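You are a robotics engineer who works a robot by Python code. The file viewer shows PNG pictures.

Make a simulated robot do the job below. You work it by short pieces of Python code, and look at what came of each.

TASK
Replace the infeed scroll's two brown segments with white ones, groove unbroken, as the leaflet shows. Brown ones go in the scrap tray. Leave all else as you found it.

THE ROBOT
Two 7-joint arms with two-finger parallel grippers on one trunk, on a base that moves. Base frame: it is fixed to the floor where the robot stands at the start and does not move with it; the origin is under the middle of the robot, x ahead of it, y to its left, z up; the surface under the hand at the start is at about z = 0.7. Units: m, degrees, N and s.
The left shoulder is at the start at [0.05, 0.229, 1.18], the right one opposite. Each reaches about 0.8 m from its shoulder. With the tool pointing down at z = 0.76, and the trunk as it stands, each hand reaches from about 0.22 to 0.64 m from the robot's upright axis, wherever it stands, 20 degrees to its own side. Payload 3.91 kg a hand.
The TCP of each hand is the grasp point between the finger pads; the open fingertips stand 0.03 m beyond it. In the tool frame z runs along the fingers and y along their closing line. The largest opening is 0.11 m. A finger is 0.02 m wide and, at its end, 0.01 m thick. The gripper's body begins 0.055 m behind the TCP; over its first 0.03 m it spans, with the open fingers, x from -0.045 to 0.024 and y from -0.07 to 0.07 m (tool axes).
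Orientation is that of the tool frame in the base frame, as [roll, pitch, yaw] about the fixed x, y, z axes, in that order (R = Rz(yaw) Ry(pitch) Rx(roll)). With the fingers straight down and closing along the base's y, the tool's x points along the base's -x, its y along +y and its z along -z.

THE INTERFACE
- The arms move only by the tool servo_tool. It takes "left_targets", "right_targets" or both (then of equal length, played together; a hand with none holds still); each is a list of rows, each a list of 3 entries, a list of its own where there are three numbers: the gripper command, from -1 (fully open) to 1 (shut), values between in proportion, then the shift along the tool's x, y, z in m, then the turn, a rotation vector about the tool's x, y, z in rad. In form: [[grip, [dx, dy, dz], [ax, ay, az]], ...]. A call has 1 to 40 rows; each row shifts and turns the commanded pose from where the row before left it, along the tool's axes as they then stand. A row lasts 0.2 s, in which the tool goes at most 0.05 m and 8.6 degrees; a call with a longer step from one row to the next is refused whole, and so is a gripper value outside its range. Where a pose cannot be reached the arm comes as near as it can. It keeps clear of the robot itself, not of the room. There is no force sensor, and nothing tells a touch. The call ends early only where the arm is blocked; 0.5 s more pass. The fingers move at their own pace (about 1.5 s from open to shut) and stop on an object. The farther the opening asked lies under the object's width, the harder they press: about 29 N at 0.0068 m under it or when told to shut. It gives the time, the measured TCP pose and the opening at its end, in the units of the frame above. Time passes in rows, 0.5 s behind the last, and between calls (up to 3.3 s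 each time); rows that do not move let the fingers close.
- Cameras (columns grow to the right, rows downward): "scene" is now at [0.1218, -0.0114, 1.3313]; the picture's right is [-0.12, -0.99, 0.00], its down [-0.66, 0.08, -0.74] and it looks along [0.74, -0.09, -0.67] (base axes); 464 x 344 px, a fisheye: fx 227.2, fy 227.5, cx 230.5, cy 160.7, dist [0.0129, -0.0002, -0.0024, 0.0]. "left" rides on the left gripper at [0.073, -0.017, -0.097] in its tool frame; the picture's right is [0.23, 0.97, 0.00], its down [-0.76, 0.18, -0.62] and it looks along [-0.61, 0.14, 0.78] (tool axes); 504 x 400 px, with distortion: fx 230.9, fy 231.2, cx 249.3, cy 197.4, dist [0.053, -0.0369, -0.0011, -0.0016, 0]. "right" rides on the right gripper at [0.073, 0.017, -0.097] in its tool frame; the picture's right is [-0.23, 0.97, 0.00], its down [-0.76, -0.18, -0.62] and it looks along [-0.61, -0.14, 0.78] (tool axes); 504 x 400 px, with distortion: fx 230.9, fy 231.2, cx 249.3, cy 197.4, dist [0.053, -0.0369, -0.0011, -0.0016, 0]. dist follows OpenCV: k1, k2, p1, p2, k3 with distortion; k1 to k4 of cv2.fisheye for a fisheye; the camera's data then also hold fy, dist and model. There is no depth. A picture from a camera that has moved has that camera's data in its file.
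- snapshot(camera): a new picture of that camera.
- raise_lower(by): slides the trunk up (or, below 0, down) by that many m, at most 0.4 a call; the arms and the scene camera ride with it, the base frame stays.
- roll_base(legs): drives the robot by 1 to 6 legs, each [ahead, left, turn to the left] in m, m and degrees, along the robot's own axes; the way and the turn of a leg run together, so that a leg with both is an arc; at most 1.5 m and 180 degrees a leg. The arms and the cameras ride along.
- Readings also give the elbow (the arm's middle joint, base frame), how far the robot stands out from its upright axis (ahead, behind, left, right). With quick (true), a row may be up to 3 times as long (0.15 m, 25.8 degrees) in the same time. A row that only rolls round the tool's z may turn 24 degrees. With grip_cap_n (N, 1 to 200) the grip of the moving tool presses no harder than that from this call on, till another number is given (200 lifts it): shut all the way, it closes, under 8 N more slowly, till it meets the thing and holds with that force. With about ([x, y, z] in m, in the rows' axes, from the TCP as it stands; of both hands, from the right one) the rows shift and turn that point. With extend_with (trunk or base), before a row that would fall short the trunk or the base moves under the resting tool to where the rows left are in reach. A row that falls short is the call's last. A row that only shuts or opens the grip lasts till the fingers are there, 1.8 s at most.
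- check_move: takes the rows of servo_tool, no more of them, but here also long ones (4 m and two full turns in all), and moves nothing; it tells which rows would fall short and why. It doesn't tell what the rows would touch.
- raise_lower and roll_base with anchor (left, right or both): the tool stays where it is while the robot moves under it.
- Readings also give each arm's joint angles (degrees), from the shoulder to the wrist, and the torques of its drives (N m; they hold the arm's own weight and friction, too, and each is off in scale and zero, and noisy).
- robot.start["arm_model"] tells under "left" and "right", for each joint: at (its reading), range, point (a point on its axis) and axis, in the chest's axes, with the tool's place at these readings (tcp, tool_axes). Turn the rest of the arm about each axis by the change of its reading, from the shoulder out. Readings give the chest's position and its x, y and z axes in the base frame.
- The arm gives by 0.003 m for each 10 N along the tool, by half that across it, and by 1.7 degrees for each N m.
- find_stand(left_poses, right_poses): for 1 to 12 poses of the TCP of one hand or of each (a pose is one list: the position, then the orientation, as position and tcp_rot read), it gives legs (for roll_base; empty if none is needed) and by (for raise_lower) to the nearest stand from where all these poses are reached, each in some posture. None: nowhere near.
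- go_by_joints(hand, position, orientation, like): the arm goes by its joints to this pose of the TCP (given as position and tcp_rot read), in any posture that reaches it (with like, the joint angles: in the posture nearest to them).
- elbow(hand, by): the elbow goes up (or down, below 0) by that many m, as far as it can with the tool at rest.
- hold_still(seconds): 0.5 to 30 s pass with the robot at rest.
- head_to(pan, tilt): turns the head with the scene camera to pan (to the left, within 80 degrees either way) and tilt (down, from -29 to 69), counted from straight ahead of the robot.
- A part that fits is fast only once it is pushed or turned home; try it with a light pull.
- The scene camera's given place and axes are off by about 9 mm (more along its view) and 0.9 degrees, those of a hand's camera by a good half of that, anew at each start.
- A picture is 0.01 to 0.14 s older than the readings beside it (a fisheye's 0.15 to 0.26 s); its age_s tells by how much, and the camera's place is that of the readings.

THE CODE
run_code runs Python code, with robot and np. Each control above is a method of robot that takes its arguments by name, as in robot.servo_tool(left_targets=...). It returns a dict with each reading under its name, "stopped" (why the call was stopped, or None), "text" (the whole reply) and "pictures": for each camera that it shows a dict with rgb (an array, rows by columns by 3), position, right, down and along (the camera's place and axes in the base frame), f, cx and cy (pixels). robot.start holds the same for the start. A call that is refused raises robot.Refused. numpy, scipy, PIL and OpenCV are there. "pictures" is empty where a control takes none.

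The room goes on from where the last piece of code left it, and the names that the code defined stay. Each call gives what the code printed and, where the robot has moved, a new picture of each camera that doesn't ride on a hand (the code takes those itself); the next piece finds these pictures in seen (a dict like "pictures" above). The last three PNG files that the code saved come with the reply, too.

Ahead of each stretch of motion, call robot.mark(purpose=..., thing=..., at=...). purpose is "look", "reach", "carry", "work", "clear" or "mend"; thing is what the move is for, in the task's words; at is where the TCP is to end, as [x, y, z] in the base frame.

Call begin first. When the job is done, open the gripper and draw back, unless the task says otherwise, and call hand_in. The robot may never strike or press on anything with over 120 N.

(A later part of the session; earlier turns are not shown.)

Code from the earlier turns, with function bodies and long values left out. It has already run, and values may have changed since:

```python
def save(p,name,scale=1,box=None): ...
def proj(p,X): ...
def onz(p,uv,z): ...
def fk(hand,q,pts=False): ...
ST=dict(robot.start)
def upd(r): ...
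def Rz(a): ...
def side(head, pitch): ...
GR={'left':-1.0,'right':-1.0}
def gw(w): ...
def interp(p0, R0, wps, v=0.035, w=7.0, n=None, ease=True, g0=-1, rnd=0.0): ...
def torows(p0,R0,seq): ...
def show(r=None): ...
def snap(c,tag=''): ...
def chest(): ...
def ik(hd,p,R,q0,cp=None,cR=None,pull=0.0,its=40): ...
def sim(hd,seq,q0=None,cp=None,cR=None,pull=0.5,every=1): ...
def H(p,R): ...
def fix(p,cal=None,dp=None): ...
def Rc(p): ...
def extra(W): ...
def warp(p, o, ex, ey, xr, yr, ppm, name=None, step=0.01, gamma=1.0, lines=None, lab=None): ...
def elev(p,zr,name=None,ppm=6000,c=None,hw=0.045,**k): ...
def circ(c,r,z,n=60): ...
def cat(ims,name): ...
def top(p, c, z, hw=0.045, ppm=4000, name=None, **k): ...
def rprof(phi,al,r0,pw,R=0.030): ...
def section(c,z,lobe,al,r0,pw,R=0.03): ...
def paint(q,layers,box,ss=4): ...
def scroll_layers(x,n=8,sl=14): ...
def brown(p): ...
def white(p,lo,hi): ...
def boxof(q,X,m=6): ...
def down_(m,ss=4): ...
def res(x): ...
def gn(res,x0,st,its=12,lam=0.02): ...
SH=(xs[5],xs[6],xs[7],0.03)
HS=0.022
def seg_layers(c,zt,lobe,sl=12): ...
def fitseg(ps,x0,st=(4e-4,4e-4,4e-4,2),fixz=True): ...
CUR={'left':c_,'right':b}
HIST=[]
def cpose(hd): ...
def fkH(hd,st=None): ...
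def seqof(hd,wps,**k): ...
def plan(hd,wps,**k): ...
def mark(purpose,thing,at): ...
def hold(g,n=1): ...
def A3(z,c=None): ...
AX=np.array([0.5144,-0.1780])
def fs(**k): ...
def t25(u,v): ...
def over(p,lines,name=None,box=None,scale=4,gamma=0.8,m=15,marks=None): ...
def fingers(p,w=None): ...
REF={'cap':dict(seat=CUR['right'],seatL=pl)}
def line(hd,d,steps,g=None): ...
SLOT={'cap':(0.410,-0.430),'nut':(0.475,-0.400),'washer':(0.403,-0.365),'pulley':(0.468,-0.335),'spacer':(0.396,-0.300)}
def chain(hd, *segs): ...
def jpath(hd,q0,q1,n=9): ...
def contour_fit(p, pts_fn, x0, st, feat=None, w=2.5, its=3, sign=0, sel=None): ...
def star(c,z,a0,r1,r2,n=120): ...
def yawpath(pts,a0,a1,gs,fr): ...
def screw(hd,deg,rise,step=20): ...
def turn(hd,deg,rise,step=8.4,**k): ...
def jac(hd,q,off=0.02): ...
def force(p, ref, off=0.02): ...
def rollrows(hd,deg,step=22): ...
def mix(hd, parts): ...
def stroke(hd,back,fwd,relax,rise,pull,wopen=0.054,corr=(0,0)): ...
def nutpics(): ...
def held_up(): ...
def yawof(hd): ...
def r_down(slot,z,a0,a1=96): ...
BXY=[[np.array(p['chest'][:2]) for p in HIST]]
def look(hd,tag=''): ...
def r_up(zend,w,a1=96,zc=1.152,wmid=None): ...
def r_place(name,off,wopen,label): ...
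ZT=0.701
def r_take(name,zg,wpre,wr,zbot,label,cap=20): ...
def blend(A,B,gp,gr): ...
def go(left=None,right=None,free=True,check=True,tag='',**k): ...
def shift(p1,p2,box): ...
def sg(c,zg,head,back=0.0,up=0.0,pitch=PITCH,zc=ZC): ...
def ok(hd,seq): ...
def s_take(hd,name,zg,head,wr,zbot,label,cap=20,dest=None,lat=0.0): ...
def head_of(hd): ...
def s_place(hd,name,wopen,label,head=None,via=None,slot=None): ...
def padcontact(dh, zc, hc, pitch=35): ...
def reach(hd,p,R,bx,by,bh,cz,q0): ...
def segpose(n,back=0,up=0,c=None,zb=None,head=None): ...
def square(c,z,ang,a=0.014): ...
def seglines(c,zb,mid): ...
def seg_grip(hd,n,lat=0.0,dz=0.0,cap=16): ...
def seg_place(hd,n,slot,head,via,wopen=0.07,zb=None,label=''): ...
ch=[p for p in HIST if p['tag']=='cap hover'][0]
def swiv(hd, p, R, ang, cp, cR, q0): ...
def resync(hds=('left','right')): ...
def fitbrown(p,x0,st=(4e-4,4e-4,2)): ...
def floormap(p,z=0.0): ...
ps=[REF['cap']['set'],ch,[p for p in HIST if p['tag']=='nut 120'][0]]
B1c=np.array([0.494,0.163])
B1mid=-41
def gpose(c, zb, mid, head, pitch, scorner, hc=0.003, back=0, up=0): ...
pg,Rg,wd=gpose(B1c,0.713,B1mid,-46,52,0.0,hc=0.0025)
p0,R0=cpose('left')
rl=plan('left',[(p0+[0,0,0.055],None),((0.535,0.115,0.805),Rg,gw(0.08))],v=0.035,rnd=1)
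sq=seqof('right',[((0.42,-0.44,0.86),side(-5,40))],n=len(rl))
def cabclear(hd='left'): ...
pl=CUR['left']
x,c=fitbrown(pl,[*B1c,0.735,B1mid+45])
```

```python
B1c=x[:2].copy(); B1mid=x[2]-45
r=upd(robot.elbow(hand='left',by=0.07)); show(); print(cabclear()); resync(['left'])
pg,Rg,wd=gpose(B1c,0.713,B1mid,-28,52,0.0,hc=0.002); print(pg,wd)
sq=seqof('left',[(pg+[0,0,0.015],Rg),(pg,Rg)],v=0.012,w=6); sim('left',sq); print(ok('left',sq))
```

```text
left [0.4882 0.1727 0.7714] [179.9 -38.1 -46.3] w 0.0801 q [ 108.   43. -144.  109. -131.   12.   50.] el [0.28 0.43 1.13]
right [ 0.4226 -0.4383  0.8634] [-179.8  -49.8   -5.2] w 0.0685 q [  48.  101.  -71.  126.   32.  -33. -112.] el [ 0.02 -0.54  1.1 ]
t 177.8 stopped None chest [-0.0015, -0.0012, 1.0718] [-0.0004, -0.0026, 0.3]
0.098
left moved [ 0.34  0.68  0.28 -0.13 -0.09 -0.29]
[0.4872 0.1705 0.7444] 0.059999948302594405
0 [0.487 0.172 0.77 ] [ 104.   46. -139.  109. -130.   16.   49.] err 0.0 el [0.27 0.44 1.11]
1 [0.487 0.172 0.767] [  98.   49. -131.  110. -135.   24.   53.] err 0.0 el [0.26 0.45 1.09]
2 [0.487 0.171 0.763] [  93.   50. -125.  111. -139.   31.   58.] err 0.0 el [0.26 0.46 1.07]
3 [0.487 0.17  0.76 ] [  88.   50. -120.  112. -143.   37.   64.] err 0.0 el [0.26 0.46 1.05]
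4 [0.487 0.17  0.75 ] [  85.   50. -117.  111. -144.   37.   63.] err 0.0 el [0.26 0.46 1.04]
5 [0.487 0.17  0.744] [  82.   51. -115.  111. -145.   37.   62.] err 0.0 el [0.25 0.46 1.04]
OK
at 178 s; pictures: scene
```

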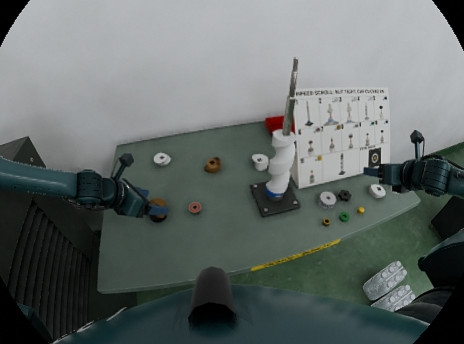

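```python
def cabq(q,cp,cR):
    o=cp+fk('left',q,True)[2]@cR.T; best=9
    for A_,B_ in((o[1],o[3]),(o[3],o[5])):
        for s in np.linspace(0,1,15):
            X=A_*(1-s)+B_*s; dy=max(0,(0.473-0.109*(0.531-X[0]))-X[1]); dz=max(0,X[2]-0.996); dx=max(0,X[0]-0.535); best=min(best,np.sqrt(dy*dy+dz*dz+dx*dx))
    return round(best,3)
cp0,cR=chest(); p0,R0=cpose('left')
for dz in(0,0.08,0.14,0.19):
  for hh in(-28,-38):
    pg,Rg,wd=gpose(B1c,0.713,B1mid,hh,52,0.0,hc=0.002); o=[]
    for pull in(0,0.5):
        q=np.array(ST['left_joint angles'])
        for t in np.linspace(0,dz,5): q,e=ik('left',p0,R0,q,cp0+[0,0,t],cR,pull*(dz>0))
        for p,R,g in seqof('left',[(pg+[0,0,0.015],Rg),(pg,Rg)],v=0.012,w=6): q,e=ik('left',p,R,q,cp0+[0,0,dz],cR,pull)
        o.append((cabq(q,cp0+[0,0,dz],cR),(cp0+[0,0,dz]+fk('left',q,True)[2][3]).round(2).tolist(),q.round().astype(int).tolist()))
    print(dz,hh,o)
```

```text
0 -28 [(np.float64(0.057), [0.27, 0.44, 1.07], [92, 47, -127, 111, -148, 33, 73]), (np.float64(0.029), [0.26, 0.46, 1.04], [82, 50, -115, 111, -145, 37, 62])]
0 -38 [(np.float64(0.065), [0.27, 0.44, 1.08], [96, 46, -133, 108, -142, 22, 61]), (np.float64(0.045), [0.26, 0.45, 1.06], [90, 50, -124, 108, -136, 26, 50])]
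0.08 -28 [(np.float64(0.064), [0.27, 0.43, 1.07], [72, 45, -116, 100, -158, 31, 71]), (np.float64(0.032), [0.24, 0.44, 1.04], [59, 48, -99, 100, -153, 35, 56])]
0.08 -38 [(np.float64(0.073), [0.27, 0.43, 1.09], [77, 45, -122, 97, -152, 21, 60]), (np.float64(0.047), [0.25, 0.45, 1.06], [67, 48, -108, 97, -143, 25, 43])]
0.14 -28 [(np.float64(0.075), [0.25, 0.42, 1.08], [58, 42, -107, 89, -163, 28, 67]), (np.float64(0.05), [0.22, 0.43, 1.05], [47, 43, -90, 89, -157, 31, 51])]
0.14 -38 [(np.float64(0.086), [0.26, 0.42, 1.1], [64, 42, -114, 86, -157, 17, 59]), (np.float64(0.066), [0.24, 0.43, 1.07], [55, 44, -101, 86, -146, 21, 40])]
0.19 -28 [(np.float64(0.085), [0.23, 0.4, 1.08], [45, 38, -93, 78, -163, 24, 56]), (np.float64(0.072), [0.21, 0.4, 1.06], [38, 38, -82, 78, -158, 26, 44])]
0.19 -38 [(np.float64(0.102), [0.26, 0.4, 1.11], [55, 37, -109, 75, -159, 13, 56]), (np.float64(0.088), [0.24, 0.4, 1.09], [48, 38, -97, 75, -146, 16, 35])]
at 178 s; pictures: none, as the robot has not moved
```

```python
for pit in(62,70,80,90):
  for hh in(-28,-36,-60,-107):
    pg,Rg,wd=gpose(B1c,0.713,B1mid,hh,pit,0.0 if pit<75 else -0.0085,hc=0.002) if pit<89 else (A3(0.745,B1c),side(hh,90),0); o=[]
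    for pull in(0,0.5):
        q=np.array(ST['left_joint angles'])
        for p,R,g in seqof('left',[(pg+[0,0,0.02],Rg),(pg,Rg)],v=0.012,w=8): q,e=ik('left',p,R,q,cp0,cR,pull)
        o.append((float(cabq(q,cp0,cR)),(cp0+fk('left',q,True)[2][3]).round(2).tolist(),q.round().astype(int).tolist(),round(e,1)))
    print(pit,hh,o)
```

```text
62 -28 [(0.119, [0.3, 0.4, 1.12], [103, 36, -140, 106, -126, 29, 66], np.float64(0.0)), (0.072, [0.29, 0.43, 1.07], [93, 43, -124, 106, -124, 38, 54], np.float64(0.0))]
62 -36 [(0.129, [0.31, 0.39, 1.13], [106, 34, -145, 105, -120, 21, 55], np.float64(0.0)), (0.083, [0.29, 0.43, 1.09], [97, 42, -129, 105, -117, 31, 43], np.float64(0.0))]
62 -60 [(0.086, [0.29, 0.42, 1.09], [98, 42, -132, 97, -78, 26, -16], np.float64(0.0)), (0.066, [0.28, 0.43, 1.07], [93, 45, -124, 97, -84, 31, -14], np.float64(0.0))]
62 -107 [(0.062, [0.3, 0.4, 1.04], [84, 38, -111, 75, -57, 59, -85], np.float64(0.0)), (0.048, [0.3, 0.41, 1.02], [80, 39, -104, 75, -63, 62, -82], np.float64(0.0))]
70 -28 [(0.161, [0.32, 0.36, 1.14], [108, 28, -145, 101, -101, 27, 51], np.float64(0.0)), (0.1, [0.3, 0.41, 1.09], [97, 38, -127, 101, -108, 41, 44], np.float64(0.0))]
70 -36 [(0.153, [0.32, 0.37, 1.14], [108, 29, -145, 100, -95, 26, 36], np.float64(0.0)), (0.101, [0.3, 0.41, 1.09], [98, 38, -128, 100, -102, 38, 32], np.float64(0.0))]
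70 -60 [(0.115, [0.31, 0.4, 1.11], [101, 36, -134, 95, -77, 32, -12], np.float64(0.0)), (0.085, [0.3, 0.42, 1.08], [94, 40, -123, 95, -85, 39, -10], np.float64(0.0))]
70 -107 [(0.087, [0.31, 0.39, 1.06], [90, 35, -118, 79, -62, 56, -76], np.float64(0.0)), (0.064, [0.31, 0.4, 1.04], [84, 37, -108, 79, -70, 60, -74], np.float64(0.0))]
80 -28 [(0.167, [0.33, 0.35, 1.14], [107, 26, -142, 95, -82, 37, 33], np.float64(0.0)), (0.112, [0.31, 0.39, 1.09], [97, 34, -125, 95, -93, 50, 34], np.float64(0.0))]
80 -36 [(0.163, [0.32, 0.36, 1.14], [106, 27, -141, 95, -80, 37, 23], np.float64(0.0)), (0.112, [0.31, 0.39, 1.09], [97, 34, -125, 95, -91, 49, 24], np.float64(0.0))]
80 -60 [(0.142, [0.32, 0.37, 1.12], [103, 30, -136, 91, -75, 41, -10], np.float64(0.0)), (0.102, [0.31, 0.39, 1.08], [95, 35, -123, 91, -85, 50, -8], np.float64(0.0))]
80 -107 [(0.119, [0.32, 0.37, 1.09], [95, 31, -125, 82, -69, 54, -66], np.float64(0.0)), (0.085, [0.32, 0.39, 1.05], [88, 34, -113, 82, -78, 61, -64], np.float64(0.0))]
90 -28 [(0.176, [0.34, 0.33, 1.13], [103, 22, -138, 86, -70, 49, 23], np.float64(0.0)), (0.123, [0.33, 0.36, 1.08], [94, 29, -123, 86, -83, 60, 26], np.float64(0.0))]
90 -36 [(0.176, [0.34, 0.33, 1.13], [103, 22, -138, 86, -70, 49, 15], np.float64(0.0)), (0.122, [0.33, 0.36, 1.08], [94, 29, -122, 86, -83, 60, 18], np.float64(0.0))]
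90 -60 [(0.169, [0.34, 0.34, 1.12], [103, 23, -137, 86, -71, 51, -9], np.float64(0.0)), (0.121, [0.33, 0.36, 1.08], [94, 29, -122, 86, -83, 60, -6], np.float64(0.0))]
90 -107 [(0.159, [0.33, 0.34, 1.11], [101, 24, -134, 86, -74, 53, -55], np.float64(0.0)), (0.105, [0.32, 0.37, 1.07], [91, 31, -117, 86, -87, 64, -53], np.float64(0.0))]
at 178 s; pictures: none, as the robot has not moved
```

```python
import inspect
pl=look('left'); pr=look('right'); ps=snap('scene')
from PIL import Image
import cv2
def big(p,s=2): return cv2.resize(p['rgb'],None,fx=s,fy=s,interpolation=cv2.INTER_CUBIC)
Image.fromarray(big(pl)).save('l.png'); Image.fromarray(big(pr)).save('r.png'); Image.fromarray(big(ps)).save('s.png')
show()
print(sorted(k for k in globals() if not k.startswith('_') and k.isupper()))
```

```text
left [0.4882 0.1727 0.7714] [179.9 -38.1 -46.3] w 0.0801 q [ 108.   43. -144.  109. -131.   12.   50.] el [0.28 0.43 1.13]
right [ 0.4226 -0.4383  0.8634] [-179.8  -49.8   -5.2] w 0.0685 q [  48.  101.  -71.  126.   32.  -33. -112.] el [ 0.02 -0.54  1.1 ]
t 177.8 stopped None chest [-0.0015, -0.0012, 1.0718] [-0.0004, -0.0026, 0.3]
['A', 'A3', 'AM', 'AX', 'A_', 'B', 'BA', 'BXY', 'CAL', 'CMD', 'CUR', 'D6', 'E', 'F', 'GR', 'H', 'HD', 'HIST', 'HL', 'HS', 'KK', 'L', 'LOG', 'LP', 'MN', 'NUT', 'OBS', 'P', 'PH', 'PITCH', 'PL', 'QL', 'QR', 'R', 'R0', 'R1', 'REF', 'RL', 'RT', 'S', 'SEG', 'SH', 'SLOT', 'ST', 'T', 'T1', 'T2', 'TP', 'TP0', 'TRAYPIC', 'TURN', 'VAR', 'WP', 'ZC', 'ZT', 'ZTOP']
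at 178 s; pictures: l.png, r.png, s.png
```

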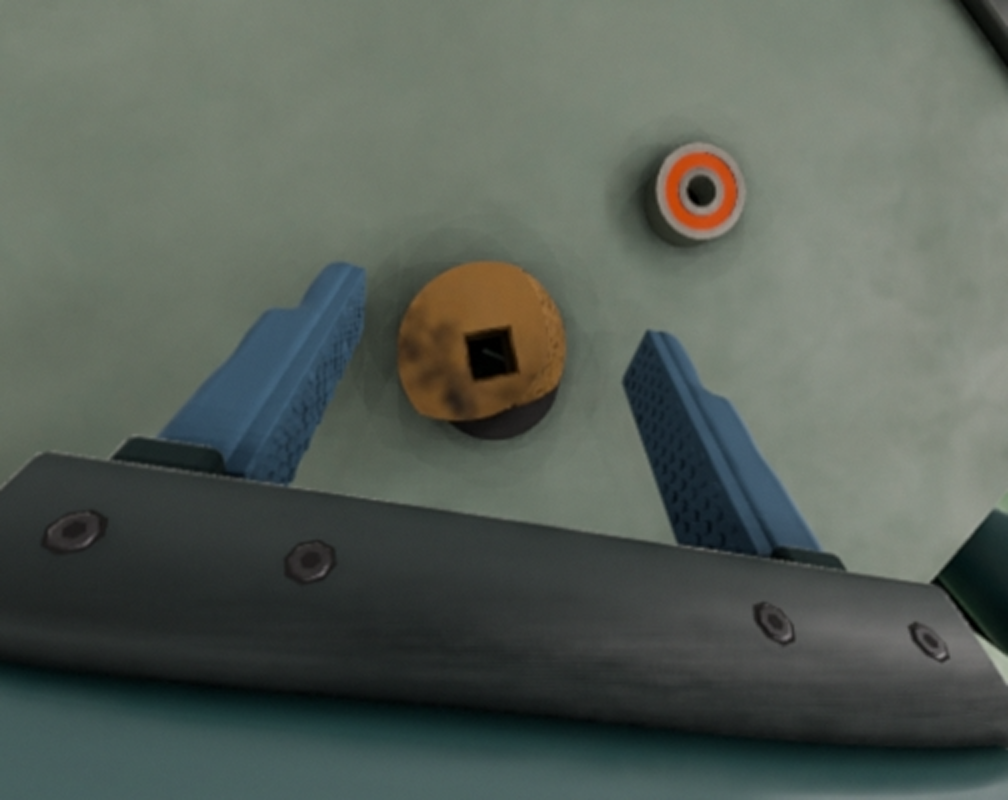

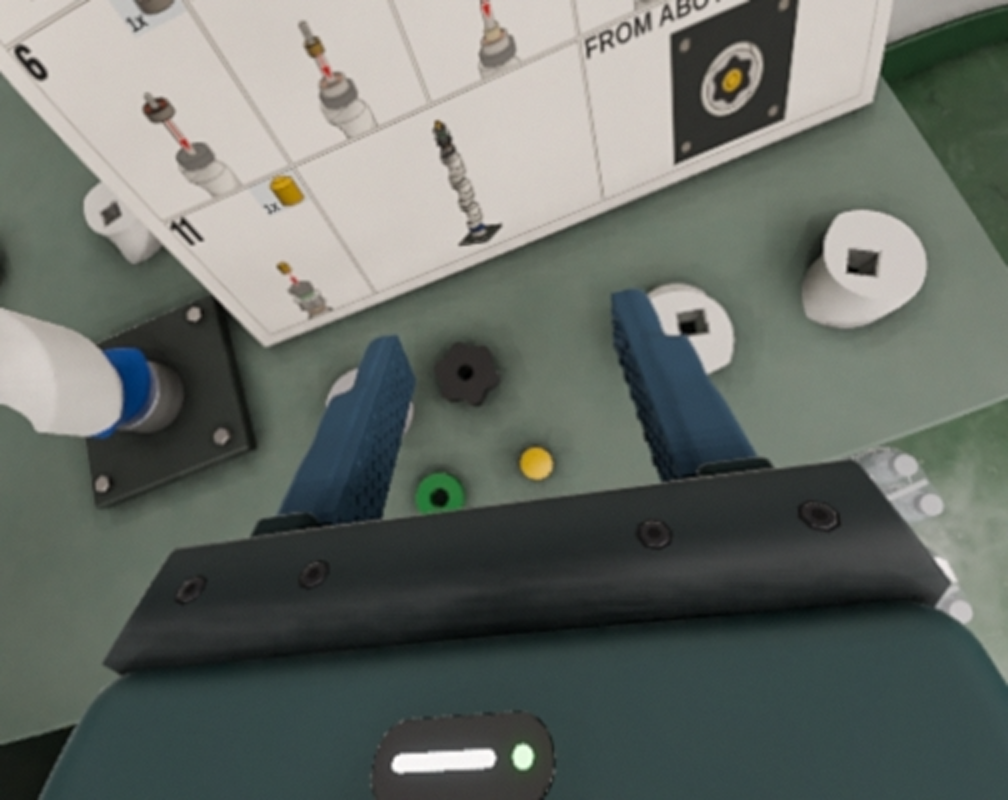

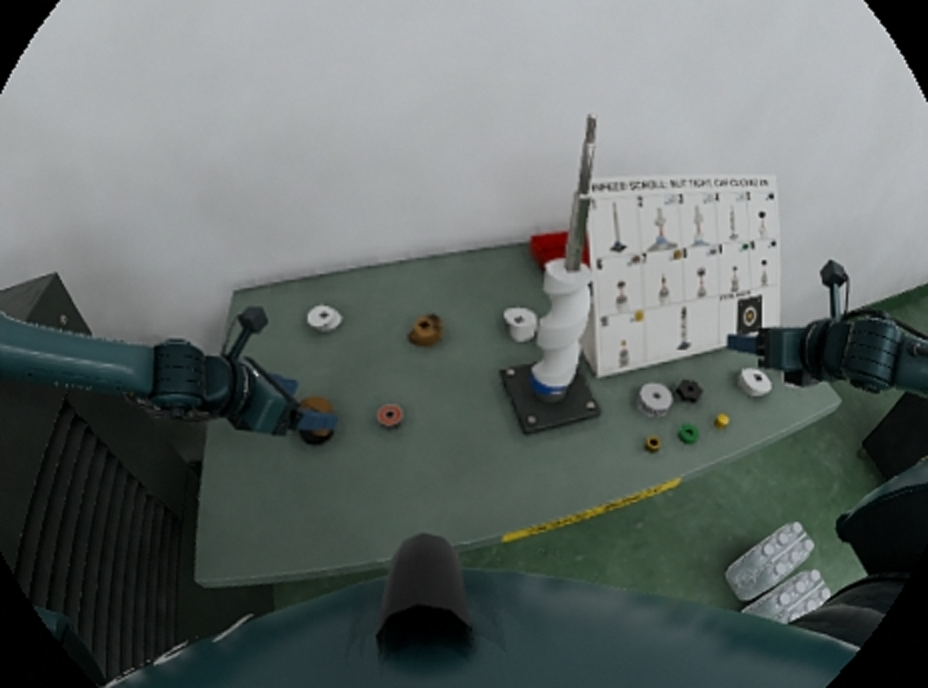

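```python
from scipy.spatial import cKDTree
def quad(a,b,c,d,st=0.006):
    a,b,c,d=[np.array(x,float) for x in(a,b,c,d)]; n=int(max(np.linalg.norm(b-a),np.linalg.norm(c-d))/st)+2; m=int(max(np.linalg.norm(d-a),np.linalg.norm(c-b))/st)+2
    u,v=np.meshgrid(np.linspace(0,1,n),np.linspace(0,1,m)); u=u.ravel()[:,None]; v=v.ravel()[:,None]
    return (a*(1-u)+b*u)*(1-v)+(d*(1-u)+c*u)*v
def cyl(c,r,z0,z1,st=0.004):
    t=np.linspace(0,2*np.pi,max(8,int(2*np.pi*r/st)),endpoint=False); z=np.linspace(z0,z1,max(2,int((z1-z0)/st)+1))
    return np.array([[c[0]+r*np.cos(a),c[1]+r*np.sin(a),b] for a in t for b in z])
TR=[np.array(x) for x in((0.758,-0.252,0.74),(0.894,-0.237,0.74),(0.915,-0.428,0.74),(0.78,-0.442,0.74))]
dz_=np.array([0,0,0.039])
OB=dict(scroll=cyl(AX,0.03,0.70,0.9285),shaft=cyl(AX,0.008,0.93,1.11),
  leaflet=np.r_[quad((0.533,-0.263,0.701),(0.574,-0.68,0.701),(0.721,-0.66,0.965),(0.683,-0.246,0.965)),quad((0.533,-0.263,0.705),(0.574,-0.68,0.705),(0.765,-0.66,0.705),(0.724,-0.241,0.705)),quad((0.54,-0.34,0.701),(0.732,-0.322,0.701),(0.70,-0.325,0.95),(0.69,-0.325,0.95))],
  tray=np.concatenate([quad(TR[i],TR[(i+1)%4],TR[(i+1)%4]-dz_,TR[i]-dz_,0.004) for i in range(4)]),
  cab=np.r_[quad((0.535,0.473,0.5),(-0.1,0.404,0.5),(-0.1,0.404,0.996),(0.535,0.473,0.996),0.01),quad((0.535,0.473,0.996),(-0.1,0.404,0.996),(-0.12,0.6,0.996),(0.515,0.67,0.996),0.01)])
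def boxd(Y,lo,hi):
    d=np.maximum(np.maximum(np.array(lo)-Y,Y-np.array(hi)),0); return np.linalg.norm(d,axis=1).min()
def capd(X,a,b,r):
    u=b-a; t=np.clip((X-a)@u/(u@u),0,1); return np.linalg.norm(X-a-t[:,None]*u,axis=1).min()-r
def clr(hd,q,cp,cR,w=0.07,obs=None,skip=()):
    T_,R_,o=fk(hd,q,True); T_=cp+cR@T_; R_=cR@R_; o=cp+o@cR.T; s=-1 if hd=='left' else 1; out={}
    for k,X in (OB if obs is None else obs).items():
        if k in skip: continue
        Y=(X-T_)@R_
        d={'fing':min(boxd(Y,(-0.01,w/2,-0.055),(0.01,w/2+0.016,0.03)),boxd(Y,(-0.01,-w/2-0.016,-0.055),(0.01,-w/2,0.03))),'body':boxd(Y,(-0.045,-0.07,-0.09),(0.024,0.07,-0.055)),
           'hand':capd(Y,np.array([0,0,-0.125]),np.array([0,0,-0.19]),0.05),'cam':capd(Y,np.array([0.08,0.017*s,-0.105]),np.array([0.02,0,-0.12]),0.022),
           'fore':capd(X,o[3],o[5],0.05),'upper':capd(X,o[1],o[3],0.06)}
        m=min(d,key=d.get); out[k]=(round(float(d[m]),3),m)
    zb=min((T_+R_@np.array([x,y,-0.055]))[2] for x in(-0.045,0.024) for y in(-0.07,0.07))-ZT
    out['table']=(round(float(min(zb,o[5][2]-0.05-ZT)),3),'body')
    return out
def simc(hd,seq,q0=None,cp=None,cR=None,every=2,w=0.07,skip=(),pull=0.5,obs=None):
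    q=np.array(ST[hd+'_joint angles'] if q0 is None else q0,float)
    if cp is None: cp,cR=chest()
    worst={}
    for i,(p,R,g) in enumerate(seq):
        q,e=ik(hd,p,R,q,cp,cR,pull); c=clr(hd,q,cp,cR,w,obs,skip)
        for k,v in c.items():
            if k not in worst or v[0]<worst[k][0]: worst[k]=v+(i,)
        if (every and i%every==0) or i==len(seq)-1 or e>2: print(i,np.round(p,3),np.round(q).astype(int).tolist(),'err %.1f'%e,'el',np.round(cp+cR@fk(hd,q,True)[2][3],2))
    print('worst',worst); return q
print(clr('left',ST['left_joint angles'],*chest()))
for pitch,head in((62,-28),(66,-28),(70,-28),(70,-24),(75,-28)):
    p,R,w=gpose(B1c,0.713,B1mid,head,pitch,0.002,0.002)
    print(pitch,head,p,w)
    sq=seqof('left',[(p+[0,0,0.02],R),(p,R)],v=0.02)
    simc('left',sq,every=0); print(ok('left',sq))
```

```text
{'scroll': (0.271, 'fing'), 'shaft': (0.334, 'body'), 'leaflet': (0.39, 'fing'), 'tray': (0.472, 'fing'), 'cab': (0.047, 'fore'), 'table': (0.087, 'body')}
62 -28 [0.4936 0.1671 0.7459] 0.05999918200312206
4 [0.494 0.167 0.746] [94, 42, -126, 106, -124, 37, 55] err 0.0 el [0.29 0.43 1.08]
worst {'scroll': (0.26, 'fing', 3), 'shaft': (0.305, 'body', 3), 'leaflet': (0.377, 'fing', 3), 'tray': (0.451, 'fing', 4), 'cab': (0.024, 'upper', 4), 'table': (0.072, 'body', 4)}
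OK
66 -28 [0.4955 0.1661 0.7462] 0.05995151530893347
5 [0.496 0.166 0.746] [95, 40, -126, 103, -115, 39, 49] err 0.0 el [0.29 0.42 1.08]
worst {'scroll': (0.257, 'body', 4), 'shaft': (0.3, 'body', 3), 'leaflet': (0.377, 'fing', 4), 'tray': (0.451, 'fing', 4), 'cab': (0.032, 'upper', 5), 'table': (0.077, 'body', 5)}
OK
70 -28 [0.4975 0.165  0.7464] 0.05995151530893347
5 [0.497 0.165 0.746] [97, 37, -127, 101, -107, 41, 44] err 0.0 el [0.3  0.41 1.09]
worst {'scroll': (0.253, 'body', 4), 'shaft': (0.294, 'body', 4), 'leaflet': (0.376, 'fing', 4), 'tray': (0.451, 'fing', 4), 'cab': (0.043, 'upper', 5), 'table': (0.082, 'body', 5)}
OK
70 -24 [0.4975 0.165  0.7464] 0.059998698085771934
6 [0.497 0.165 0.746] [95, 38, -124, 101, -110, 44, 49] err 0.0 el [0.3  0.41 1.08]
worst {'scroll': (0.251, 'body', 5), 'shaft': (0.291, 'body', 4), 'leaflet': (0.374, 'body', 5), 'tray': (0.448, 'fing', 5), 'cab': (0.034, 'upper', 6), 'table': (0.082, 'body', 6)}
OK
75 -28 [0.4999 0.1637 0.7464] 0.05995151530893349
6 [0.5   0.164 0.746] [96, 35, -125, 97, -99, 45, 38] err 0.0 el [0.31 0.39 1.09]
worst {'scroll': (0.249, 'body', 5), 'shaft': (0.288, 'body', 4), 'leaflet': (0.371, 'body', 6), 'tray': (0.45, 'fing', 5), 'cab': (0.047, 'upper', 6), 'table': (0.087, 'body', 6)}
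OK
at 178 s; pictures: scene
```

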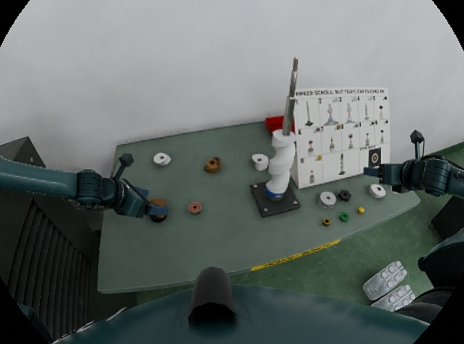

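```python
hB=-30; pB,RB,wB=gpose(B1c,0.713,B1mid,hB,70,-0.004,0.002); print(pB,wB)
offB=pB[2]-0.713
pl=look('left')
Tfake=dict(pl); Tfake['T']=H(pB,RB)
over(pl,seglines(B1c,0.713,B1mid)+fingers(Tfake,0.06),'l.png',box=(170,100,340,250),scale=6,gamma=0.8)
Hp=np.array([0.64,0.07,0.785]); RH=side(-45,70)
cp,cR=chest()
sq=interp(*cpose('left'),[(pB+[0,0,0.012],RB),(pB,RB),(pB+[0,0,0.04],RB),(Hp,RH)],v=0.03)
q=simc('left',sq,every=3)
def stand(x,y,h,z): return np.array([x,y,z]),Rz(h)
qr=np.array(ST['right_joint angles'])
for f in np.linspace(0,1,7):
    c_,R_=stand(0.072*f,-0.03*f,-60*f,cp[2]); q,e=ik('left',Hp,RH,q,c_,R_,0.5)
    cl=clr('left',q,c_,R_); cr=clr('right',qr,c_,R_)
    print(round(f,2),np.round(q),round(e,1),np.round(c_+R_@fk('left',q,True)[2][3],2),min((v[0],k,v[1]) for k,v in cl.items() if k!='table'),'R',min((v[0],k,v[1]) for k,v in cr.items() if k!='table'),np.round(c_+R_@fk('right',qr,True)[2][3],2))
qH=q
```

```text
[0.4922 0.168  0.7464] 0.05999348487110827
0 [0.488 0.172 0.77 ] [108, 42, -143, 108, -124, 15, 47] err 0.0 el [0.28 0.43 1.13]
3 [0.492 0.168 0.759] [102, 37, -133, 103, -105, 36, 43] err 0.0 el [0.3  0.41 1.11]
6 [0.513 0.154 0.786] [99, 38, -123, 99, -99, 45, 34] err 0.0 el [0.3  0.41 1.1 ]
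9 [0.582 0.108 0.786] [91, 26, -112, 77, -88, 49, 13] err 0.0 el [0.33 0.35 1.07]
12 [0.64  0.07  0.785] [85, 13, -104, 51, -81, 55, -9] err 0.0 el [0.35 0.28 1.04]
worst {'scroll': (0.181, 'body', 12), 'shaft': (0.215, 'body', 12), 'leaflet': (0.272, 'body', 12), 'tray': (0.307, 'fing', 12), 'cab': (0.053, 'upper', 7), 'table': (0.087, 'body', 0)}
0.0 [  85.   13. -104.   52.  -82.   55.   -8.] 0.0 [0.35 0.28 1.04] (0.116, 'cab', 'upper') R (0.152, 'leaflet', 'fing') [ 0.02 -0.54  1.1 ]
0.17 [  87.   34. -106.   73.  -89.   52.    5.] 0.0 [0.39 0.32 1.05] (0.089, 'cab', 'upper') R (0.213, 'leaflet', 'fing') [-0.06 -0.54  1.1 ]
0.33 [  89.   53. -108.   89.  -95.   51.   14.] 0.0 [0.42 0.34 1.06] (0.076, 'cab', 'upper') R (0.281, 'leaflet', 'fing') [-0.14 -0.52  1.1 ]
0.5 [  89.   72. -108.  102. -101.   52.   19.] 0.0 [0.44 0.35 1.06] (0.069, 'cab', 'upper') R (0.358, 'leaflet', 'fing') [-0.21 -0.49  1.1 ]
0.67 [  87.   91. -108.  112. -105.   52.   20.] 0.0 [0.44 0.35 1.07] (0.068, 'cab', 'upper') R (0.444, 'leaflet', 'fing') [-0.28 -0.45  1.1 ]
0.83 [  84.  111. -108.  119. -106.   49.   18.] 0.0 [0.44 0.35 1.08] (0.081, 'cab', 'upper') R (0.526, 'scroll', 'upper') [-0.34 -0.39  1.1 ]
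1.0 [  80.  129. -109.  123. -104.   44.   12.] 0.0 [0.42 0.32 1.1 ] (0.111, 'cab', 'upper') R (0.537, 'cab', 'upper') [-0.38 -0.32  1.1 ]
at 178 s; pictures: l.png
```

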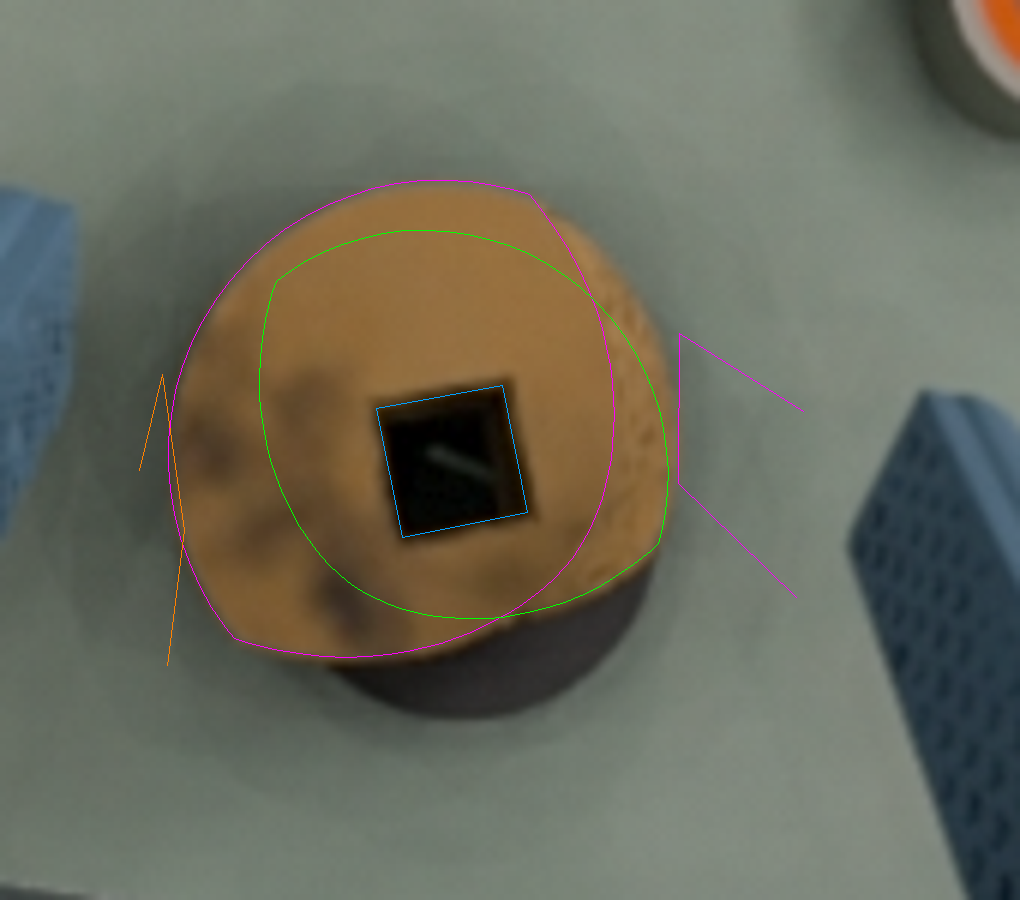

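```python
def segat(c,head,pitch,off,back=0):
    # hand pose that sets the held segment at c
    p,R,w=gpose(c,0.705,head+5,head,pitch,-0.004,0.002); return p,R
for cz in(1.072,1.0,0.95):
  for c,head,pitch in(((0.823,-0.297),-59,70),((0.823,-0.297),-59,62),((0.845,-0.355),-62,50),((0.845,-0.355),-62,60)):
    c_,R_=stand(0.072,-0.03,-60,cz); p,R=segat(c,head,pitch,0)
    W=p-R[:,2]*0.19; S_=c_+R_@np.array([0.05,0.229,0]); print(cz,c,pitch,'wrist dist %.3f'%np.linalg.norm(W-S_))
```

```text
1.072 (0.823, -0.297) 70 wrist dist 0.585
1.072 (0.823, -0.297) 62 wrist dist 0.565
1.072 (0.845, -0.355) 50 wrist dist 0.589
1.072 (0.845, -0.355) 60 wrist dist 0.609
1.0 (0.823, -0.297) 70 wrist dist 0.571
1.0 (0.823, -0.297) 62 wrist dist 0.548
1.0 (0.845, -0.355) 50 wrist dist 0.569
1.0 (0.845, -0.355) 60 wrist dist 0.593
0.95 (0.823, -0.297) 70 wrist dist 0.565
0.95 (0.823, -0.297) 62 wrist dist 0.542
0.95 (0.845, -0.355) 50 wrist dist 0.561
0.95 (0.845, -0.355) 60 wrist dist 0.586
at 178 s; pictures: none, as the robot has not moved
```

```python
xw=lambda y:0.93-0.109*(y+0.23)
OB['wall']=quad((xw(0.3),0.3,0.7),(xw(-0.6),-0.6,0.7),(xw(-0.6),-0.6,1.15),(xw(0.3),0.3,1.15),0.01)
c_,R_=stand(0.072,-0.03,-60,1.072)
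def trayseq(c,head,pitch,p0=Hp,R0=RH,v=0.035):
    p,R=segat(c,head,pitch,0)
    return interp(p0,R0,[(np.array([0.78,-0.09,0.805]),side(head,pitch)),(np.r_[p[0]-0.003,p[1]+0.012,0.80],R),(p+[0,0,0.02],R),(p,R)],v=v,rnd=0.8)
for c,head,pitch in(((0.823,-0.297),-59,70),((0.835,-0.292),-55,66),((0.845,-0.29),-50,64),((0.85,-0.29),-45,62),((0.81,-0.29),-59,70)):
    print('==',c,head,pitch); q=simc('left',trayseq(c,head,pitch),qH,c_,R_,every=0,w=0.075)
for c,head,pitch in(((0.845,-0.355),-62,50),((0.845,-0.36),-58,50),((0.85,-0.36),-58,45),((0.835,-0.365),-62,50)):
    print('==',c,head,pitch); q=simc('left',trayseq(c,head,pitch),qH,c_,R_,every=0,w=0.075)
```

```text
== (0.823, -0.297) -59 70
14 [ 0.82  -0.292  0.738] [73, 49, -91, 41, -83, 52, -10] err 0.0 el [ 0.59 -0.03  1.01]
worst {'scroll': (0.092, 'fore', 14), 'shaft': (0.097, 'upper', 14), 'leaflet': (0.031, 'body', 14), 'tray': (0.004, 'fing', 14), 'cab': (0.118, 'upper', 0), 'wall': (0.051, 'body', 13), 'table': (0.074, 'body', 14)}
== (0.835, -0.292) -55 66
14 [ 0.831 -0.286  0.738] [72, 52, -92, 44, -84, 47, -4] err 0.0 el [ 0.59 -0.01  1.01]
worst {'scroll': (0.101, 'fore', 14), 'shaft': (0.11, 'upper', 14), 'leaflet': (0.041, 'body', 14), 'tray': (0.005, 'fing', 14), 'cab': (0.117, 'upper', 0), 'wall': (0.044, 'body', 13), 'table': (0.069, 'body', 14)}
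== (0.845, -0.29) -50 64
14 [ 0.839 -0.283  0.738] [72, 53, -92, 45, -87, 44, 2] err 0.0 el [ 0.6  -0.01  1.01]
worst {'scroll': (0.102, 'fore', 14), 'shaft': (0.112, 'upper', 14), 'leaflet': (0.045, 'body', 14), 'tray': (0.001, 'fing', 14), 'cab': (0.117, 'upper', 0), 'wall': (0.039, 'fing', 13), 'table': (0.067, 'body', 14)}
== (0.85, -0.29) -45 62
14 [ 0.843 -0.283  0.738] [72, 53, -93, 47, -92, 42, 12] err 0.0 el [ 0.6  -0.01  1.01]
worst {'scroll': (0.102, 'fore', 14), 'shaft': (0.115, 'upper', 14), 'leaflet': (0.043, 'body', 14), 'tray': (0.0, 'fing', 13), 'cab': (0.117, 'upper', 0), 'wall': (0.036, 'fing', 13), 'table': (0.064, 'body', 14)}
== (0.81, -0.29) -59 70
14 [ 0.807 -0.285  0.738] [73, 53, -93, 49, -85, 51, -4] err 0.0 el [ 0.6  -0.01  1.01]
worst {'scroll': (0.101, 'fore', 14), 'shaft': (0.113, 'fore', 14), 'leaflet': (0.024, 'body', 14), 'tray': (0.0, 'fing', 13), 'cab': (0.118, 'upper', 0), 'wall': (0.063, 'body', 13), 'table': (0.074, 'body', 14)}
== (0.845, -0.355) -62 50
15 [ 0.837 -0.341  0.736] [69, 48, -91, 39, -70, 30, -22] err 0.0 el [ 0.59 -0.03  0.99]
worst {'scroll': (0.079, 'fore', 15), 'shaft': (0.093, 'upper', 15), 'leaflet': (0.02, 'body', 15), 'tray': (0.008, 'fing', 14), 'cab': (0.115, 'upper', 0), 'wall': (0.044, 'fing', 15), 'table': (0.048, 'body', 15)}
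== (0.845, -0.36) -58 50
16 [ 0.836 -0.346  0.736] [69, 47, -91, 40, -79, 29, -11] err 0.0 el [ 0.59 -0.03  0.99]
worst {'scroll': (0.075, 'fore', 16), 'shaft': (0.09, 'upper', 16), 'leaflet': (0.012, 'body', 16), 'tray': (0.009, 'fing', 15), 'cab': (0.115, 'upper', 0), 'wall': (0.046, 'fing', 15), 'table': (0.048, 'body', 16)}
== (0.85, -0.36) -58 45
16 [ 0.84  -0.344  0.735] [67, 49, -91, 43, -77, 22, -12] err 0.0 el [ 0.59 -0.02  0.99]
worst {'scroll': (0.08, 'fore', 16), 'shaft': (0.1, 'fore', 16), 'leaflet': (0.015, 'body', 16), 'tray': (0.002, 'body', 16), 'cab': (0.115, 'upper', 0), 'wall': (0.041, 'fing', 15), 'table': (0.041, 'body', 16)}
== (0.835, -0.365) -62 50
16 [ 0.827 -0.351  0.736] [69, 48, -92, 41, -74, 29, -17] err 0.0 el [ 0.59 -0.03  0.99]
worst {'scroll': (0.075, 'fore', 16), 'shaft': (0.091, 'upper', 16), 'leaflet': (0.007, 'body', 16), 'tray': (0.002, 'fing', 16), 'cab': (0.115, 'upper', 0), 'wall': (0.055, 'fing', 16), 'table': (0.048, 'body', 16)}
at 178 s; pictures: none, as the robot has not moved
```

```python
mark('look','room for turning toward the scrap tray',cpose('left')[0])
r=upd(robot.head_to(pan=-80,tilt=35))
ps=snap('scene'); save(ps,'s.png',2)
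print(ps['position'],ps['along'])
for X in[(-0.38,-0.32,1.1),(-0.38,-0.32,0),(-0.1,-0.62,0),(-0.3,-0.55,0),(-0.5,-0.4,0)]: print(X,proj(ps,np.array([X]))*2)
```

```text
[ 0.0466 -0.097   1.2343] [ 0.1433 -0.8072 -0.5727]
(-0.38, -0.32, 1.1) [[996.857  353.0559]]
(-0.38, -0.32, 0) [[643.3947 690.9807]]
(-0.1, -0.62, 0) [[545.9278 585.2941]]
(-0.3, -0.55, 0) [[615.3714 612.259 ]]
(-0.5, -0.4, 0) [[685.2011 661.5783]]
at 180 s; pictures: scene, s.png
```

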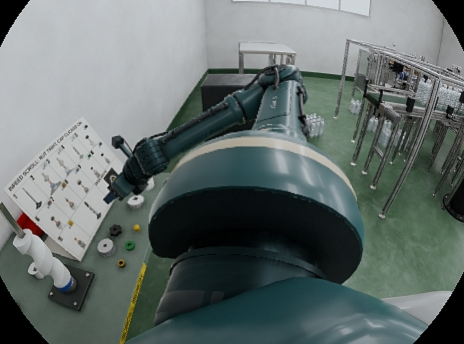

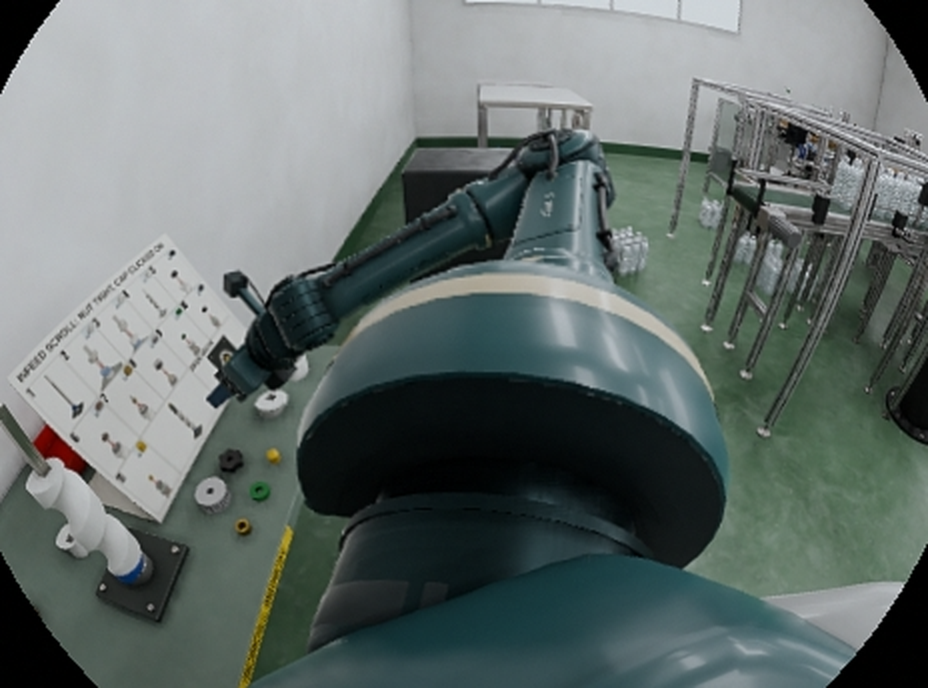

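```python
for uv in[(765,432),(747,376),(708,328),(671,235),(868,390),(915,440),(630,275)]:
    print(uv,onz(ps,np.array(uv)/2,0.0))
```

```text
(765, 432) [-0.9828 -1.2872  0.    ]
(747, 376) [-1.0089 -1.6367  0.    ]
(708, 328) [-0.9028 -2.0003  0.    ]
(671, 235) [-0.9673 -3.1938  0.    ]
(868, 390) [-1.7804 -1.6006  0.    ]
(915, 440) [-1.9254 -1.2502  0.    ]
(630, 275) [-0.5405 -2.4796  0.    ]
at 180 s; pictures: none, as the robot has not moved
```

```python
mark('mend','brown segment that fell on the black disc',pB)
r=upd(robot.head_to(pan=32,tilt=42))
go(left=plan('left',[(pB+[0,0,0.022],RB),(pB+[0,0,0.006],RB)],v=0.02),tag='B1 pre')
pl=CUR['left']; print(cabclear())
x,c=fitbrown(pl,[B1c[0],B1c[1],0.735,B1mid]); print(x,c)
over(pl,seglines(x[:2],0.713,x[2])+fingers(pl),'l.png',box=(150,100,360,270),scale=5,gamma=0.8)
```

```text
left at [0.4914 0.1652 0.7531] w 0.0801 meas-cmd [-0.92 -3.04  0.81 -0.08  0.01  0.24] q [103, 35, -135, 103, -104, 36, 46] tq [14.26, -1.26, 7.85, -0.95, -0.18, -0.35, 0.0]
t 183.6 chest [-0.0003, 0.0008, 1.0698]
0.123
[ 0.4971  0.1645 20.8896] 43.92295
at 184 s; pictures: scene, l.png
```

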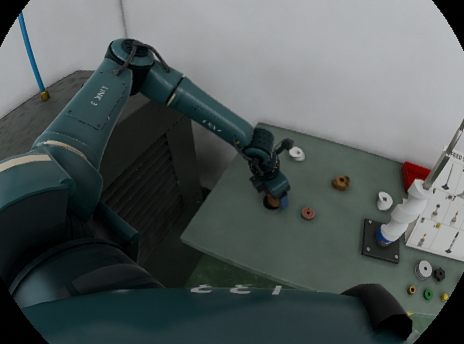

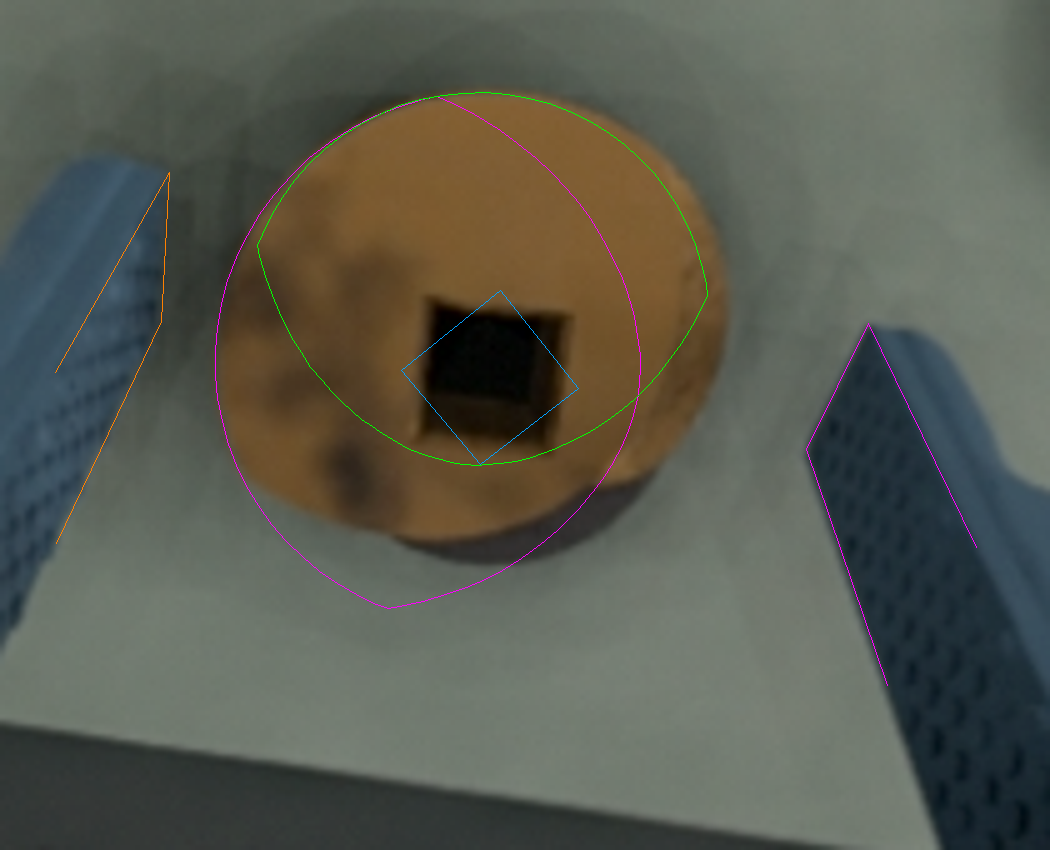

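```python
B1c=np.array([0.4970,0.1648]); pB,RB,wB=gpose(B1c,0.713,B1mid,hB,70,-0.004,0.002)
go(left=plan('left',[(pB,RB)],n=2)+hold(1.0),tag='B1 regrip',grip_cap_n=14,free=False); g0=CUR['left']
assert 0.052<g0['w']<0.063
go(left=line('left',(0,0,1),[0.006,0.014,0.012]),tag='B1 lift'); g1=CUR['left']
cat([over(p,[],None,box=(150,100,360,270),scale=4,gamma=0.8) for p in(g0,g1)],'l.png')
```

```text
left at [0.4923 0.1675 0.7464] w 0.058 meas-cmd [-0.86  1.2  -1.66 -0.32 -0.06  0.17] q [100, 37, -132, 102, -107, 37, 44] tq [12.52, -0.7, 6.84, -0.84, -0.15, -0.04, -0.05]
t 185.6 chest [-0.0009, 0.0011, 1.0702]
left at [0.4912 0.168  0.7769] w 0.0571 meas-cmd [-1.26  0.54 -1.65 -0.06  0.09  0.15] q [100, 42, -124, 105, -104, 45, 40] tq [13.87, -1.85, 9.06, -1.27, -0.1, -0.37, -0.01]
t 186.8 chest [-0.0006, 0.0003, 1.0678]
at 187 s; pictures: scene, l.png
```

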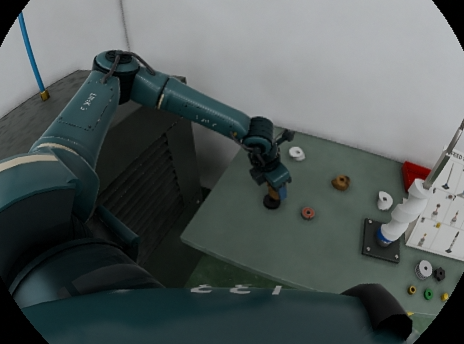

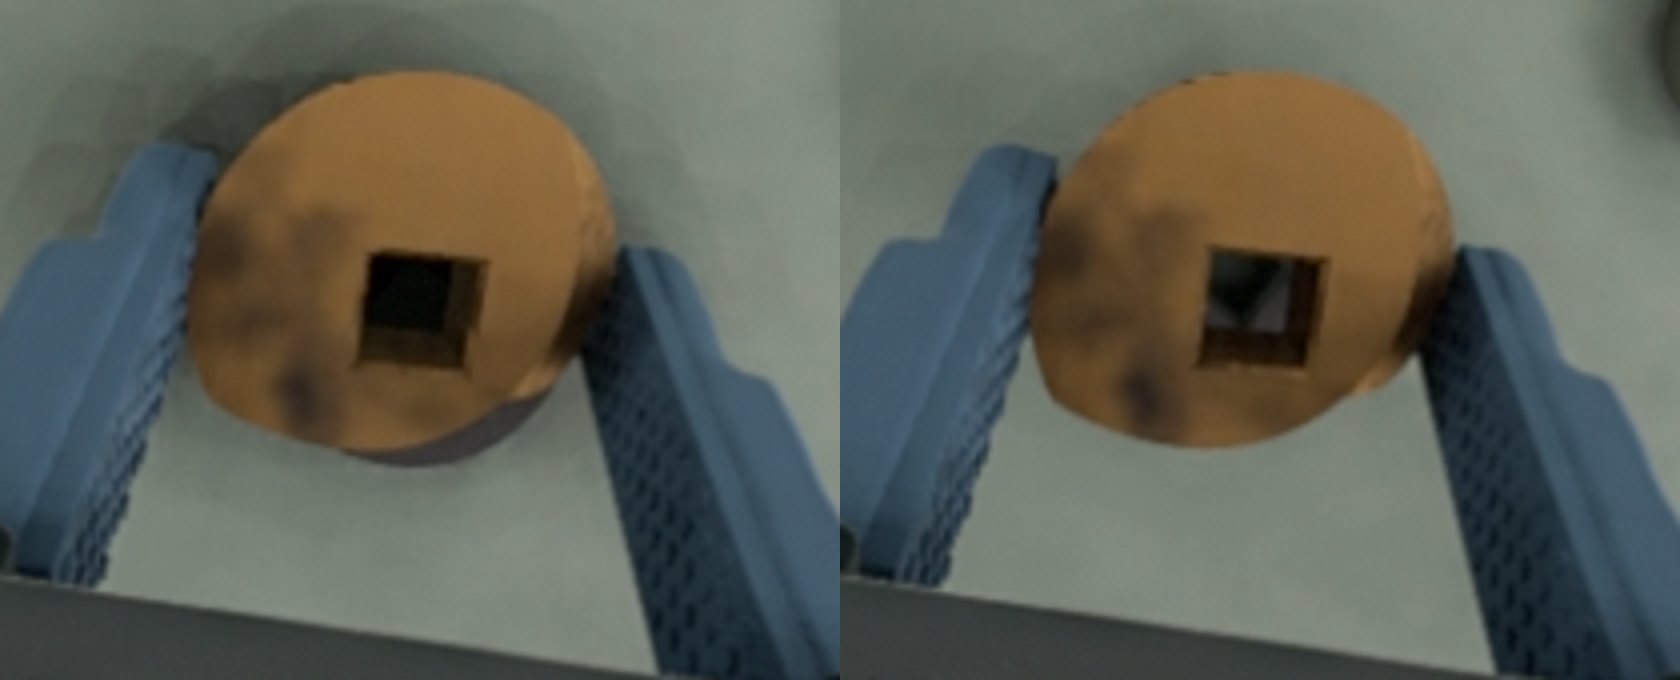

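```python
a=segat((0.832,-0.303),-62,70,0); b=segat((0.853,-0.365),-65,50,0)
print(fs(left=[a,b])); print(fs(left=[a])); print(fs(left=[b]))
print(ST['stands out'],ST['robot x, y, heading'])
```

```text
legs: [[0.075, -0.3, 0.0], [0.0, 0.0, -60.0]] by: -0.2
legs: [[0.075, -0.225, 0.0], [0.0, 0.0, -60.0]] by: -0.1
legs: [[0.075, -0.225, 0.0], [0.0, 0.0, -60.0]] by: -0.2
[0.549, 0.295, 0.495, 0.598] [-0.0004, -0.0026, 0.3]
at 187 s; pictures: scene
```

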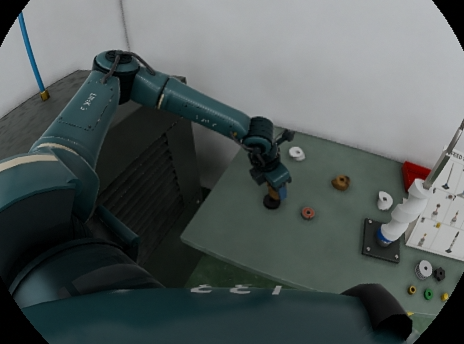

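```python
def eqv(p,R,st):
    cp,cR=chest(); c_,R_=stand(*st,cp[2]); M=cR@R_.T; return cp+M@(np.array(p)-c_),M@R
def okat(hd,wps,st,dz=0):
    sq=[eqv(np.array(p)-[0,0,dz],R,st)+(GR[hd],) for p,R in wps]
    return robot.check_move(**{hd+'_targets':torows(*cpose(hd),sq)})['text'][:260]
Hp=np.array([0.63,0.08,0.765]); RH=side(-45,70)
for st in((0.072,-0.03,-60),(0.06,-0.03,-60),(0.05,-0.03,-60),(0.06,-0.06,-60)):
    for nm,x in(('a',a),('b',b)):
        print(st,nm,okat('left',[(Hp,RH),(np.array([0.78,-0.09,0.805]),x[1]),(x[0]+[0,0,0.06],x[1]),x],st))
```

```text
(0.072, -0.03, -60) a every row is in reach
(0.072, -0.03, -60) b every row is in reach
(0.06, -0.03, -60) a every row is in reach
(0.06, -0.03, -60) b every row is in reach
(0.05, -0.03, -60) a left hand would fall short: row 4 (row 4: the arm is stretched; short by 0.006 m and 0.0 degrees; the last pose is in reach with the trunk moved by -0.05 m; with extend_with the robot looks for a place from which the rows are in reach)
(0.05, -0.03, -60) b left hand would fall short: row 4 (row 4: the arm is stretched; short by 0.025 m and 0.0 degrees; the last pose is in reach with the trunk moved by -0.05 m; with extend_with the robot looks for a place from which the rows are in reach)
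(0.06, -0.06, -60) a every row is in reach
(0.06, -0.06, -60) b every row is in reach
at 187 s; pictures: scene
```

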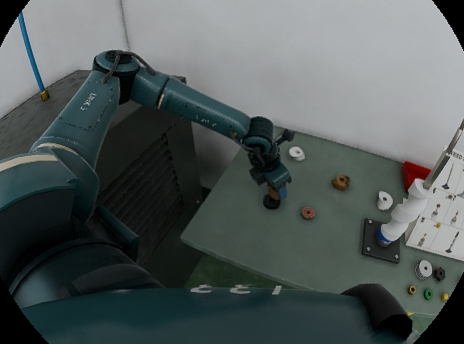

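```python
mark('carry','brown segment to the scrap tray',a[0])
go(left=plan('left',[(np.array([0.56,0.13,0.772]),side(-38,70)),(Hp,RH)],v=0.028,rnd=0.8),tag='B1 hold'); g2=CUR['left']
r=upd(robot.roll_base(legs=[[0.087,-0.003,-60]],anchor='left')); print(r['text'])
BXY.append([]); resync(); g3=CUR['left']
cat([over(p,[],None,box=(150,100,360,270),scale=4,gamma=0.8) for p in(g2,g3)],'l.png')
```

```text
left at [0.6296 0.0796 0.7643] w 0.0275 meas-cmd [-0.64 -0.56 -0.96  0.04  0.15  0.03] q [86, 15, -110, 56, -79, 51, -6] tq [17.36, -1.3, 8.48, -1.63, 0.12, -0.27, -0.06]
t 189.0 chest [-0.0006, 0.0003, 1.0678]
time_s: 198.3
left_position: [0.6284, 0.0883, 0.7641]
left_tcp_rot: [179.9, -19.8, -43.9]
left_grip_width: 0.0001
left_joint angles: [97.8, 89.6, -123.1, 111.9, -107.9, 47.9, 22.2]
left_joint torques: [6.15, -2.1, 9.15, -0.27, -0.06, -0.34, -0.04]
left_elbow: [0.4334, 0.367, 1.0636]
right_position: [0.1182, -0.6236, 0.8628]
right_tcp_rot: [-179.8, -49.8, -42.7]
right_grip_width: 0.0685
right_joint angles: [47.5, 100.9, -71.1, 126.0, 32.0, -32.6, -111.8]
right_joint torques: [3.78, 6.33, 5.64, 0.42, -0.48, 0.22, -0.01]
right_elbow: [-0.2532, -0.4597, 1.1068]
trunk travel left (down, up): [-0.293, 0.21]
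robot x, y, heading: [0.0515, -0.0228, -37.6]
stands out: [0.454, 0.295, 0.597, 0.598]
chest position: [0.0509, -0.0189, 1.0721]
chest axes: [[0.794, -0.6079, 0.0], [0.6079, 0.794, 0.0], [0.0, 0.0, 1.0]]
head pan, tilt: [32.0, 42.0]
stopped in leg 1: the robot was blocked (the scanner: something stands in the base's way); the commanded pose is now the measured one
left moved [-1.88  9.63 -0.67  0.05  0.11  1.02]
right moved [-302.48 -184.91    0.8     0.23    0.2   -37.45]
at 198 s; pictures: scene, l.png
```

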